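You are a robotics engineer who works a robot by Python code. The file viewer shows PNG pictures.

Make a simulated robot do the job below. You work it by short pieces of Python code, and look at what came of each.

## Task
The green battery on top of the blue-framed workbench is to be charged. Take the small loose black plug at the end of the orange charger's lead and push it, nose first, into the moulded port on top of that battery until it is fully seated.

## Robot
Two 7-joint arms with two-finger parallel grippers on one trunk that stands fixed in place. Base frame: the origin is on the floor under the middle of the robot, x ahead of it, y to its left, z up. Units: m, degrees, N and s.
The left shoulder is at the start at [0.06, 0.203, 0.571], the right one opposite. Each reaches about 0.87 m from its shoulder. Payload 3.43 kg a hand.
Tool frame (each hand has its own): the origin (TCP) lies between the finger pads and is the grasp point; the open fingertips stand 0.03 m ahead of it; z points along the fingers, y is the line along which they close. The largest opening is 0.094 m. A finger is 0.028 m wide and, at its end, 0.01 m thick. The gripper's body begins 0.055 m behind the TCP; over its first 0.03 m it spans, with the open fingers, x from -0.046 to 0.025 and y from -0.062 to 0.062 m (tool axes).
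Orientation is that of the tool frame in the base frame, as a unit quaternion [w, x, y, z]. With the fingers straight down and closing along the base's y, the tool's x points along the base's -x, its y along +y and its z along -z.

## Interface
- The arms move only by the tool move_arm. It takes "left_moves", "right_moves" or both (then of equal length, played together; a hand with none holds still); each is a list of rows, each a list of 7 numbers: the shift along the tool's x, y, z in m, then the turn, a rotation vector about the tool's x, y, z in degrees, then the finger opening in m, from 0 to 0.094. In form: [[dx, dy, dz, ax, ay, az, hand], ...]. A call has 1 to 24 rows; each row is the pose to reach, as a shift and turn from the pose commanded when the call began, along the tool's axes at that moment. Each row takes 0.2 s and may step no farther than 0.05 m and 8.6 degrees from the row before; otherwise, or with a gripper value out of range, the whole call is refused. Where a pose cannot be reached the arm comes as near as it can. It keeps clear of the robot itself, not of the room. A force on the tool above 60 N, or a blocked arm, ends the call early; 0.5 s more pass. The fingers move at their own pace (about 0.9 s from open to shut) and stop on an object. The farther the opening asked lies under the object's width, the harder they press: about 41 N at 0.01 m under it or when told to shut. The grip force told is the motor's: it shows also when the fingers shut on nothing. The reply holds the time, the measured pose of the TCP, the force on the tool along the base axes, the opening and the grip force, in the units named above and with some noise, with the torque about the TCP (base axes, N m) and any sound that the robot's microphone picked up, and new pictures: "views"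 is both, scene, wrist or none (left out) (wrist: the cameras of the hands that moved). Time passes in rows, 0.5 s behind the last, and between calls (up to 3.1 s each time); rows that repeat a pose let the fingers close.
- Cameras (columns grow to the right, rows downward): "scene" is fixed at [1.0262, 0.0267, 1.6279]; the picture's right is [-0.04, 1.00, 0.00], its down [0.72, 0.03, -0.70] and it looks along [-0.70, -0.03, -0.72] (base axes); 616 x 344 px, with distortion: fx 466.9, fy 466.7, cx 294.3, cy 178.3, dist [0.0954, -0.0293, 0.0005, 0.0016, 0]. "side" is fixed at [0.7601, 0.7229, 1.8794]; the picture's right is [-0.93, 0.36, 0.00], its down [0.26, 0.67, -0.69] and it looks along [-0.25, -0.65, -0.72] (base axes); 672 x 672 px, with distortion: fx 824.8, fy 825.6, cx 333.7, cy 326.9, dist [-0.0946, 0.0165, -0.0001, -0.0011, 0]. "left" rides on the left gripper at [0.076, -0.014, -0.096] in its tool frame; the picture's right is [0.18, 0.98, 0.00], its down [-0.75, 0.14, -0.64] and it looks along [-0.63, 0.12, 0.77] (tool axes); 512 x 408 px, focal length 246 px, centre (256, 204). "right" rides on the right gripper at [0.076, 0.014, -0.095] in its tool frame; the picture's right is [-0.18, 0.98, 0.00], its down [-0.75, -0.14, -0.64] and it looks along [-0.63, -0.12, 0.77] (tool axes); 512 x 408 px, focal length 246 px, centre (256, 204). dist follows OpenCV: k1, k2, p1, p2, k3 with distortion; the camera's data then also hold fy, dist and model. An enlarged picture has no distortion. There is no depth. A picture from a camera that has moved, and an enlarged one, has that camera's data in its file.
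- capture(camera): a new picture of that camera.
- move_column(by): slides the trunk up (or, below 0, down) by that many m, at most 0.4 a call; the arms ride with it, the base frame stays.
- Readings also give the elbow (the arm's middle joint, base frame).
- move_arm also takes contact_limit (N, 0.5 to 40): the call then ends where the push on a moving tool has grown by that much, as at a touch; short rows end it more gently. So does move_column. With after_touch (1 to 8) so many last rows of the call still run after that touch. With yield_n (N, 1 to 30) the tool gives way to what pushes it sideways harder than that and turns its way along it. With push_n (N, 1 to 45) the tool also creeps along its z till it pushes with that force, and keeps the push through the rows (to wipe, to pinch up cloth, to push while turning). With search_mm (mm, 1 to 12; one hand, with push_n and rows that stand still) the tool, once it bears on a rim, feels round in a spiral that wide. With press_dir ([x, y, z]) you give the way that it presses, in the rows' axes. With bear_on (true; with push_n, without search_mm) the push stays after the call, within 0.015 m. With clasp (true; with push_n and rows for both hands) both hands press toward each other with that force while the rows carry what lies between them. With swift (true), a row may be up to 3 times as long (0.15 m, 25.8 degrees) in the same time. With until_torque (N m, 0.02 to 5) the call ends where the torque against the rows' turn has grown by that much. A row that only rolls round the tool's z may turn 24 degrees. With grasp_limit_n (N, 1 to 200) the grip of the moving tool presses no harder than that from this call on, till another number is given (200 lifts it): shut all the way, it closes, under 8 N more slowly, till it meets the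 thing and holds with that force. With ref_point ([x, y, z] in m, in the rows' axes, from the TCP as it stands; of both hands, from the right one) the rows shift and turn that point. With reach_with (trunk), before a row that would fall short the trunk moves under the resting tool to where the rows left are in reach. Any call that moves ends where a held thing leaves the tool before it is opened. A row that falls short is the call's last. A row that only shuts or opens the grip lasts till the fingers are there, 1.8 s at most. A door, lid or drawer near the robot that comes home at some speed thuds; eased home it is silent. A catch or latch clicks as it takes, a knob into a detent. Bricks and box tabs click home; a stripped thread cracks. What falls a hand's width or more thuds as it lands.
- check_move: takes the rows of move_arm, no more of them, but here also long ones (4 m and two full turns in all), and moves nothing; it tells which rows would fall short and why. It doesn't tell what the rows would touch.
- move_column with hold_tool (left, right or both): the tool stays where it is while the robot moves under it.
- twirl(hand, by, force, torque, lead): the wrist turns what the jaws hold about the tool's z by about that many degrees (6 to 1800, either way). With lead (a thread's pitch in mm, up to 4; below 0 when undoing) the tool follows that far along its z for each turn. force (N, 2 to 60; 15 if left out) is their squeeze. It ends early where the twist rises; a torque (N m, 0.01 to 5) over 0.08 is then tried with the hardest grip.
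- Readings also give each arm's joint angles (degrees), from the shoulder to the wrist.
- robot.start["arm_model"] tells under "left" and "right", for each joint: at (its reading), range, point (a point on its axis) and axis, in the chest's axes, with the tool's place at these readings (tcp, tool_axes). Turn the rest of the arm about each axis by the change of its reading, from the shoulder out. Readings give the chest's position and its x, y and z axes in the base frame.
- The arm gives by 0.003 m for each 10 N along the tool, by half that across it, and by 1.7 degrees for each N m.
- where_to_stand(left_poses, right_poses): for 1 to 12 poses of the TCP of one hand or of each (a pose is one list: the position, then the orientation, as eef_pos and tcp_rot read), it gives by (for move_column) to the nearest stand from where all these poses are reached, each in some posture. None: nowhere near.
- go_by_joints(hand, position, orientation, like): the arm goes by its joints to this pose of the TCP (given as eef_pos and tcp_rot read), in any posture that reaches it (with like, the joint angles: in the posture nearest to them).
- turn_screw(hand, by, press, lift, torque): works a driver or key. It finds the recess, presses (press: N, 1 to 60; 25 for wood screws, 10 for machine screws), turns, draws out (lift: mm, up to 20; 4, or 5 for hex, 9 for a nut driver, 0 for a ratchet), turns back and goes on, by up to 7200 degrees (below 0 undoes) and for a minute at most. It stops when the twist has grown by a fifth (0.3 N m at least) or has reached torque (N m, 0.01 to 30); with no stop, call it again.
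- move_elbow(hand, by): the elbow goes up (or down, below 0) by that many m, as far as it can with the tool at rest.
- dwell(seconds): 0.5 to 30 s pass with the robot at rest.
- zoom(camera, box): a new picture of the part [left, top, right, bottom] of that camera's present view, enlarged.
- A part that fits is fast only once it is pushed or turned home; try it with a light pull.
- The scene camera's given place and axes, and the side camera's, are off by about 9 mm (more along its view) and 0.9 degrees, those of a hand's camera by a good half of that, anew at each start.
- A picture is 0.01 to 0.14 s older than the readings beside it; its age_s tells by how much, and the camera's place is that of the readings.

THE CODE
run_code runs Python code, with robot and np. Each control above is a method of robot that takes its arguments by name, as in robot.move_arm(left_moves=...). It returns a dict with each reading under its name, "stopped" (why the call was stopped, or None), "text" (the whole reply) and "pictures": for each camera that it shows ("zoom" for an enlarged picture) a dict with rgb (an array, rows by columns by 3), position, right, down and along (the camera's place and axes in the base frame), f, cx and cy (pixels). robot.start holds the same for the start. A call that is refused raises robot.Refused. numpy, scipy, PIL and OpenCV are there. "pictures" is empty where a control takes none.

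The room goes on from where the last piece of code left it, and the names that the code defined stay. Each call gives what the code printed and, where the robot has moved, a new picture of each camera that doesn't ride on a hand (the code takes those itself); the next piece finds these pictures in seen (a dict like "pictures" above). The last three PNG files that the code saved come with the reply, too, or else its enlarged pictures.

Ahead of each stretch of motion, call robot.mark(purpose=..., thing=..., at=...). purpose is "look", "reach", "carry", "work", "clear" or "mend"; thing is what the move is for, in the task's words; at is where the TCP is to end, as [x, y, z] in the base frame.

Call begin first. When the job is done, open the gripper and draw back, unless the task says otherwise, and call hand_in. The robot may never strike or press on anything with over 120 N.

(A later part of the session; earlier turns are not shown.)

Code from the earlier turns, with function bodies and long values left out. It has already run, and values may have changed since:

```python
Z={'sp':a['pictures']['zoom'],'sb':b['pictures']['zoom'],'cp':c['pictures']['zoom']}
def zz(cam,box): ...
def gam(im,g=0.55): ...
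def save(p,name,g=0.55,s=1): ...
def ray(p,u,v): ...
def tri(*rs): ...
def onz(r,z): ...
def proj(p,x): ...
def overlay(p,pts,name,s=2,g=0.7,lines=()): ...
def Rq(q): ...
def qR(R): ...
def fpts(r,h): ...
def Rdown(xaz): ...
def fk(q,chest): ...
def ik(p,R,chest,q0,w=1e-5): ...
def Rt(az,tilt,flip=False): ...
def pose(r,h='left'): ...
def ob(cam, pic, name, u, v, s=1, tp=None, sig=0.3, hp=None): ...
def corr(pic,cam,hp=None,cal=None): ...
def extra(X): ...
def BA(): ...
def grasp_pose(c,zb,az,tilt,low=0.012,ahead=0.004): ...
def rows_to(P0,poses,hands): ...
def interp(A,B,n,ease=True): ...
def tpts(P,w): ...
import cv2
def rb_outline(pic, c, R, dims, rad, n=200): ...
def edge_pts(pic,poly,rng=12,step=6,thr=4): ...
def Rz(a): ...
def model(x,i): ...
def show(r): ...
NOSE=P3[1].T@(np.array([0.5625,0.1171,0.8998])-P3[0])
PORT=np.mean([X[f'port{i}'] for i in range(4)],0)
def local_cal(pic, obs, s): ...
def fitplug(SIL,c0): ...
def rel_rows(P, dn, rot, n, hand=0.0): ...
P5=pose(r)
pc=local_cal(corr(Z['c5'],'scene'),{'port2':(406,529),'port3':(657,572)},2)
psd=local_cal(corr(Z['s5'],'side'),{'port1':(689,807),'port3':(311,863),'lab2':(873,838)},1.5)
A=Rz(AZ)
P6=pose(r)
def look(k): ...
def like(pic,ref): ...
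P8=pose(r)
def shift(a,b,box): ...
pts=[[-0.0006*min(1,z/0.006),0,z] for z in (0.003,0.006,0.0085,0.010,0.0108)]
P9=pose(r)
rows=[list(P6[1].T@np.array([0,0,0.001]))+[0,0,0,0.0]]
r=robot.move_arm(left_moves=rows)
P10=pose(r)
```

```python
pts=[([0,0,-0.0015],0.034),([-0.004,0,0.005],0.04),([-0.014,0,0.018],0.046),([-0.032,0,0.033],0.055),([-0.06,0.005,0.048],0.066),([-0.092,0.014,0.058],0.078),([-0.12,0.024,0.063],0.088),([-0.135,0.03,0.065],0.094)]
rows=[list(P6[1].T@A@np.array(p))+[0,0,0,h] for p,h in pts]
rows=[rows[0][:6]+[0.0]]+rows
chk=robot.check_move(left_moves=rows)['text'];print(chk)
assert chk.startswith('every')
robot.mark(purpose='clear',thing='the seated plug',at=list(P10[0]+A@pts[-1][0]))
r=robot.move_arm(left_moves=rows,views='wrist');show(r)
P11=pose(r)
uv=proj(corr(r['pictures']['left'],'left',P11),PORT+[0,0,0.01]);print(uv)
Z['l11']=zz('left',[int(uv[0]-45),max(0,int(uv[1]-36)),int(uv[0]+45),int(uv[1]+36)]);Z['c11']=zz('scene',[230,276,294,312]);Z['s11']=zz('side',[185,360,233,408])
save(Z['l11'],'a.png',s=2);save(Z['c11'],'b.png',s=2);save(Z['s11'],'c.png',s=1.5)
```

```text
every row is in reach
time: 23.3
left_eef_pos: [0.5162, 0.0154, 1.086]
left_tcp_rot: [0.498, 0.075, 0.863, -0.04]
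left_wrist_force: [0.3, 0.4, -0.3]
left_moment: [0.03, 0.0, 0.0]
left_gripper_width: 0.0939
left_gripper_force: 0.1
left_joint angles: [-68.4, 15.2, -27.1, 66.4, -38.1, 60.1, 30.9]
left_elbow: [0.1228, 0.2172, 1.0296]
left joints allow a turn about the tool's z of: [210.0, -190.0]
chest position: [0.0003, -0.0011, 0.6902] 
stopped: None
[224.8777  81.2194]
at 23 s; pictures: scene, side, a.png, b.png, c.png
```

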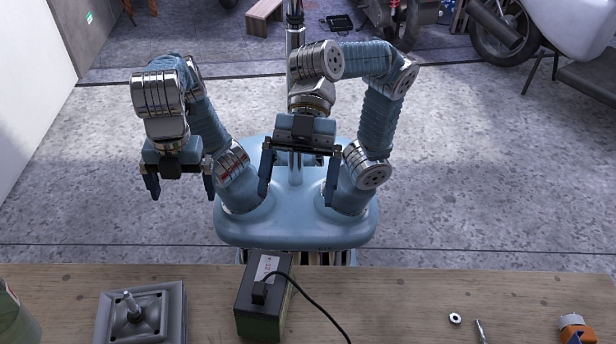

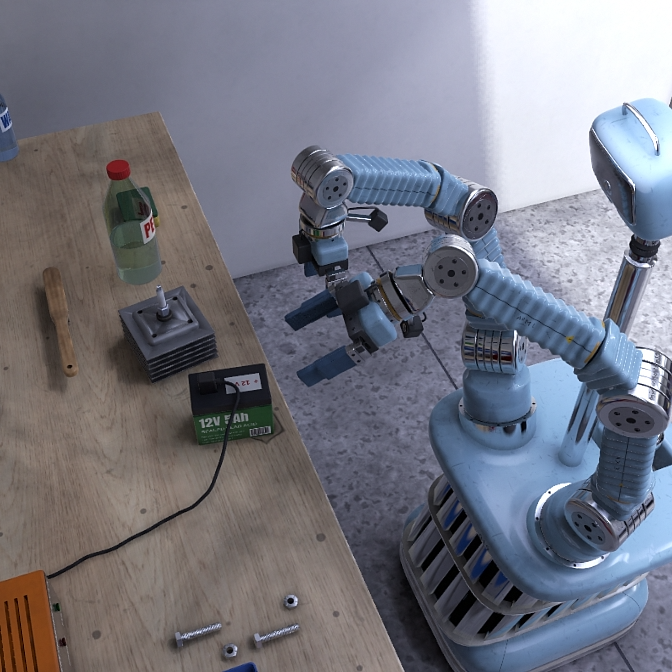

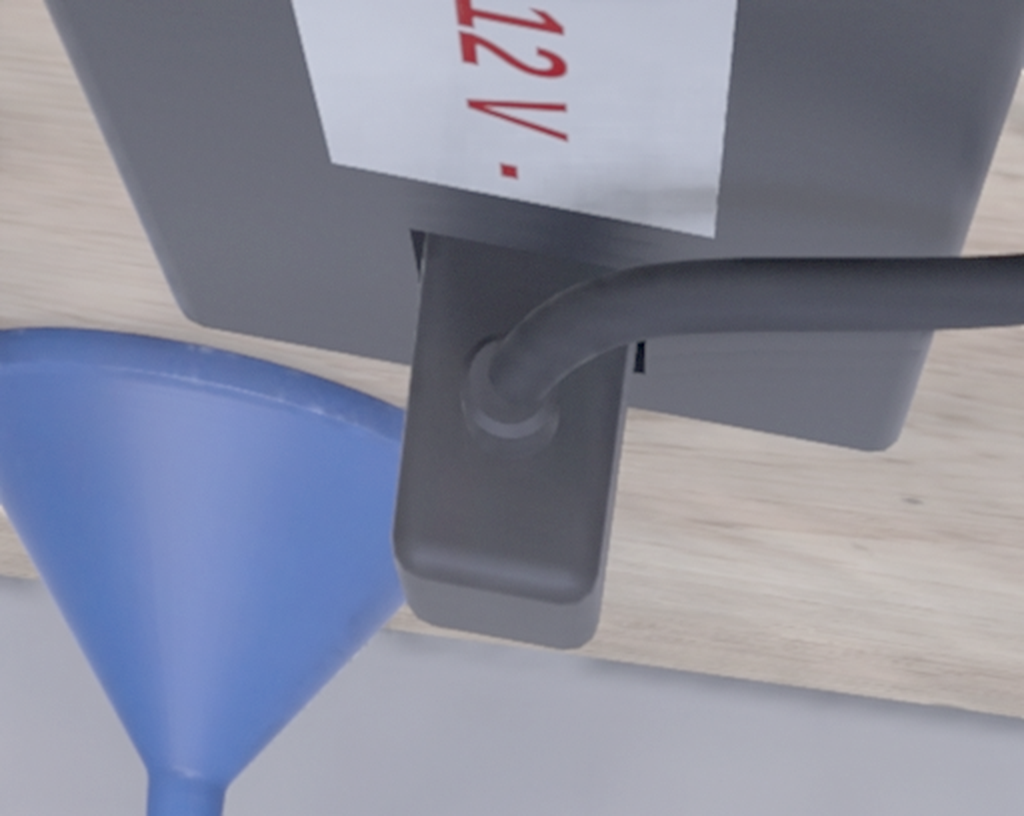

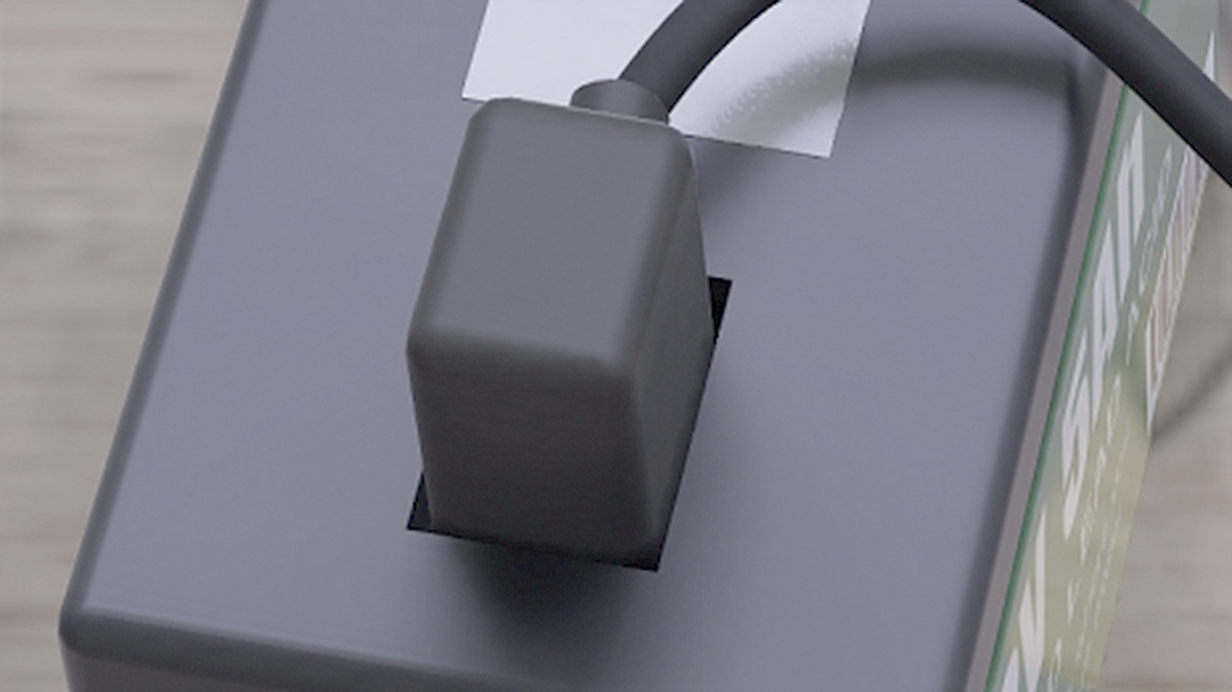

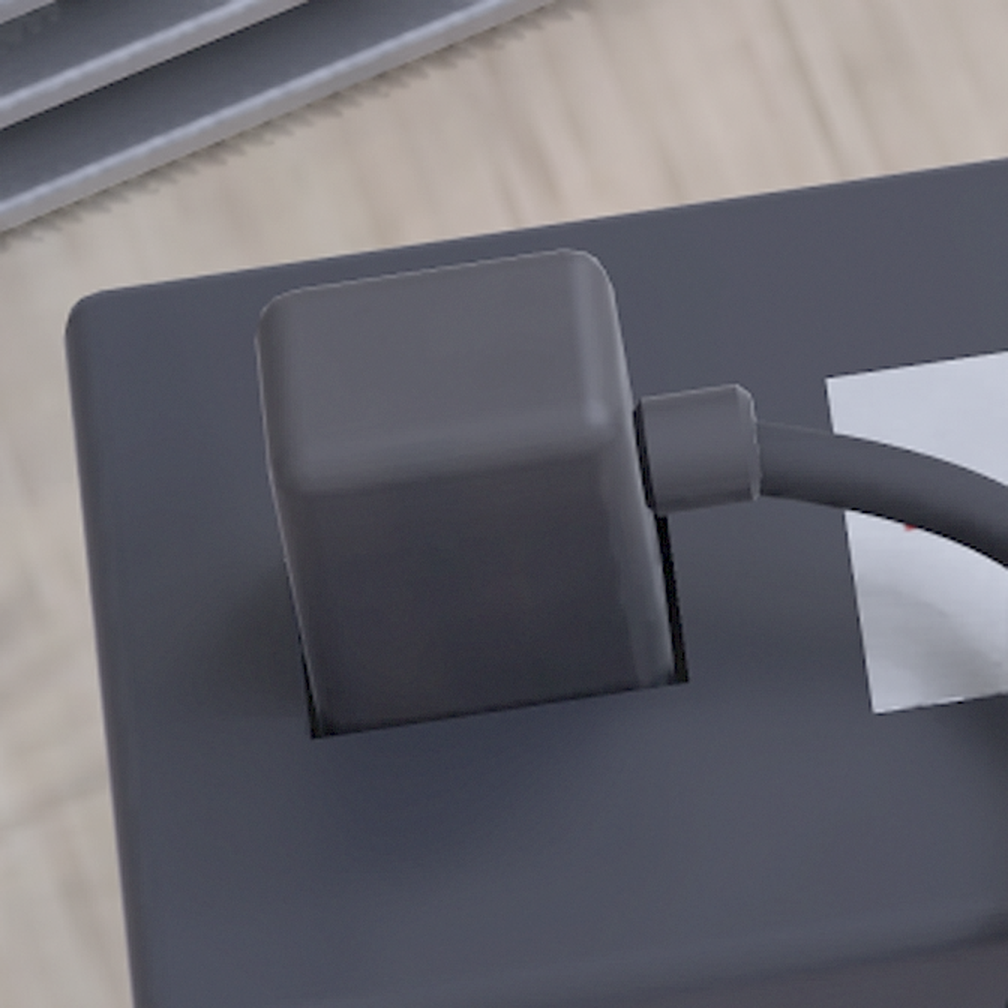

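```python
SIL11=[(like(Z['c11'],pc),2,[(505,97),(565,105),(665,123),(692,160),(704,250),(465,130),(436,240),(407,345),(416,420),(428,510),(700,400),(670,500)]),
     (like(Z['s11'],psd),1.5,[(256,340),(266,440),(300,290),(430,271),(565,250),(610,285),(630,390),(292,590),(318,720),(660,570),(673,670)])]
F11=fitplug(SIL11,[0,0,-0.007])
Z['lamp2']=zz('side',[20,570,110,660]);save(Z['lamp2'],'a.png',g=0.9)
```

```text
nose in port frame mm [ 0.126  -0.1603 -7.4389] rot [0.0709 0.5467 0.0925] dims [24.0888 17.7958 33.4022] 
res [ 0.2  1.   0.5 -1.1  0.9  0.9 -0.4 -0.2  0.3  0.6  1.  -0.9 -0.3  0.1 -0.3 -0.6 -0.3 -1.  -0.1  0.3 -0.  -0.   0.   0.4 -0.   0. ]
at 23 s; pictures: a.png
```

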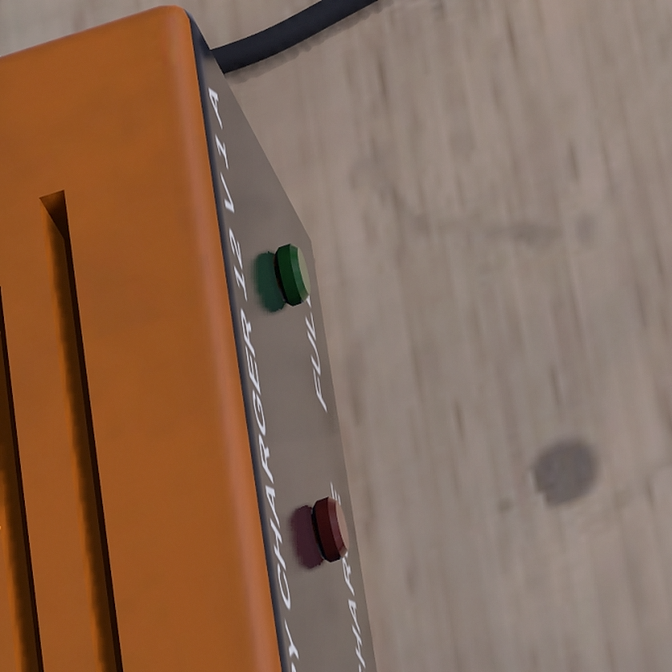

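Request:
hand_in()

```text
Handed in.
```

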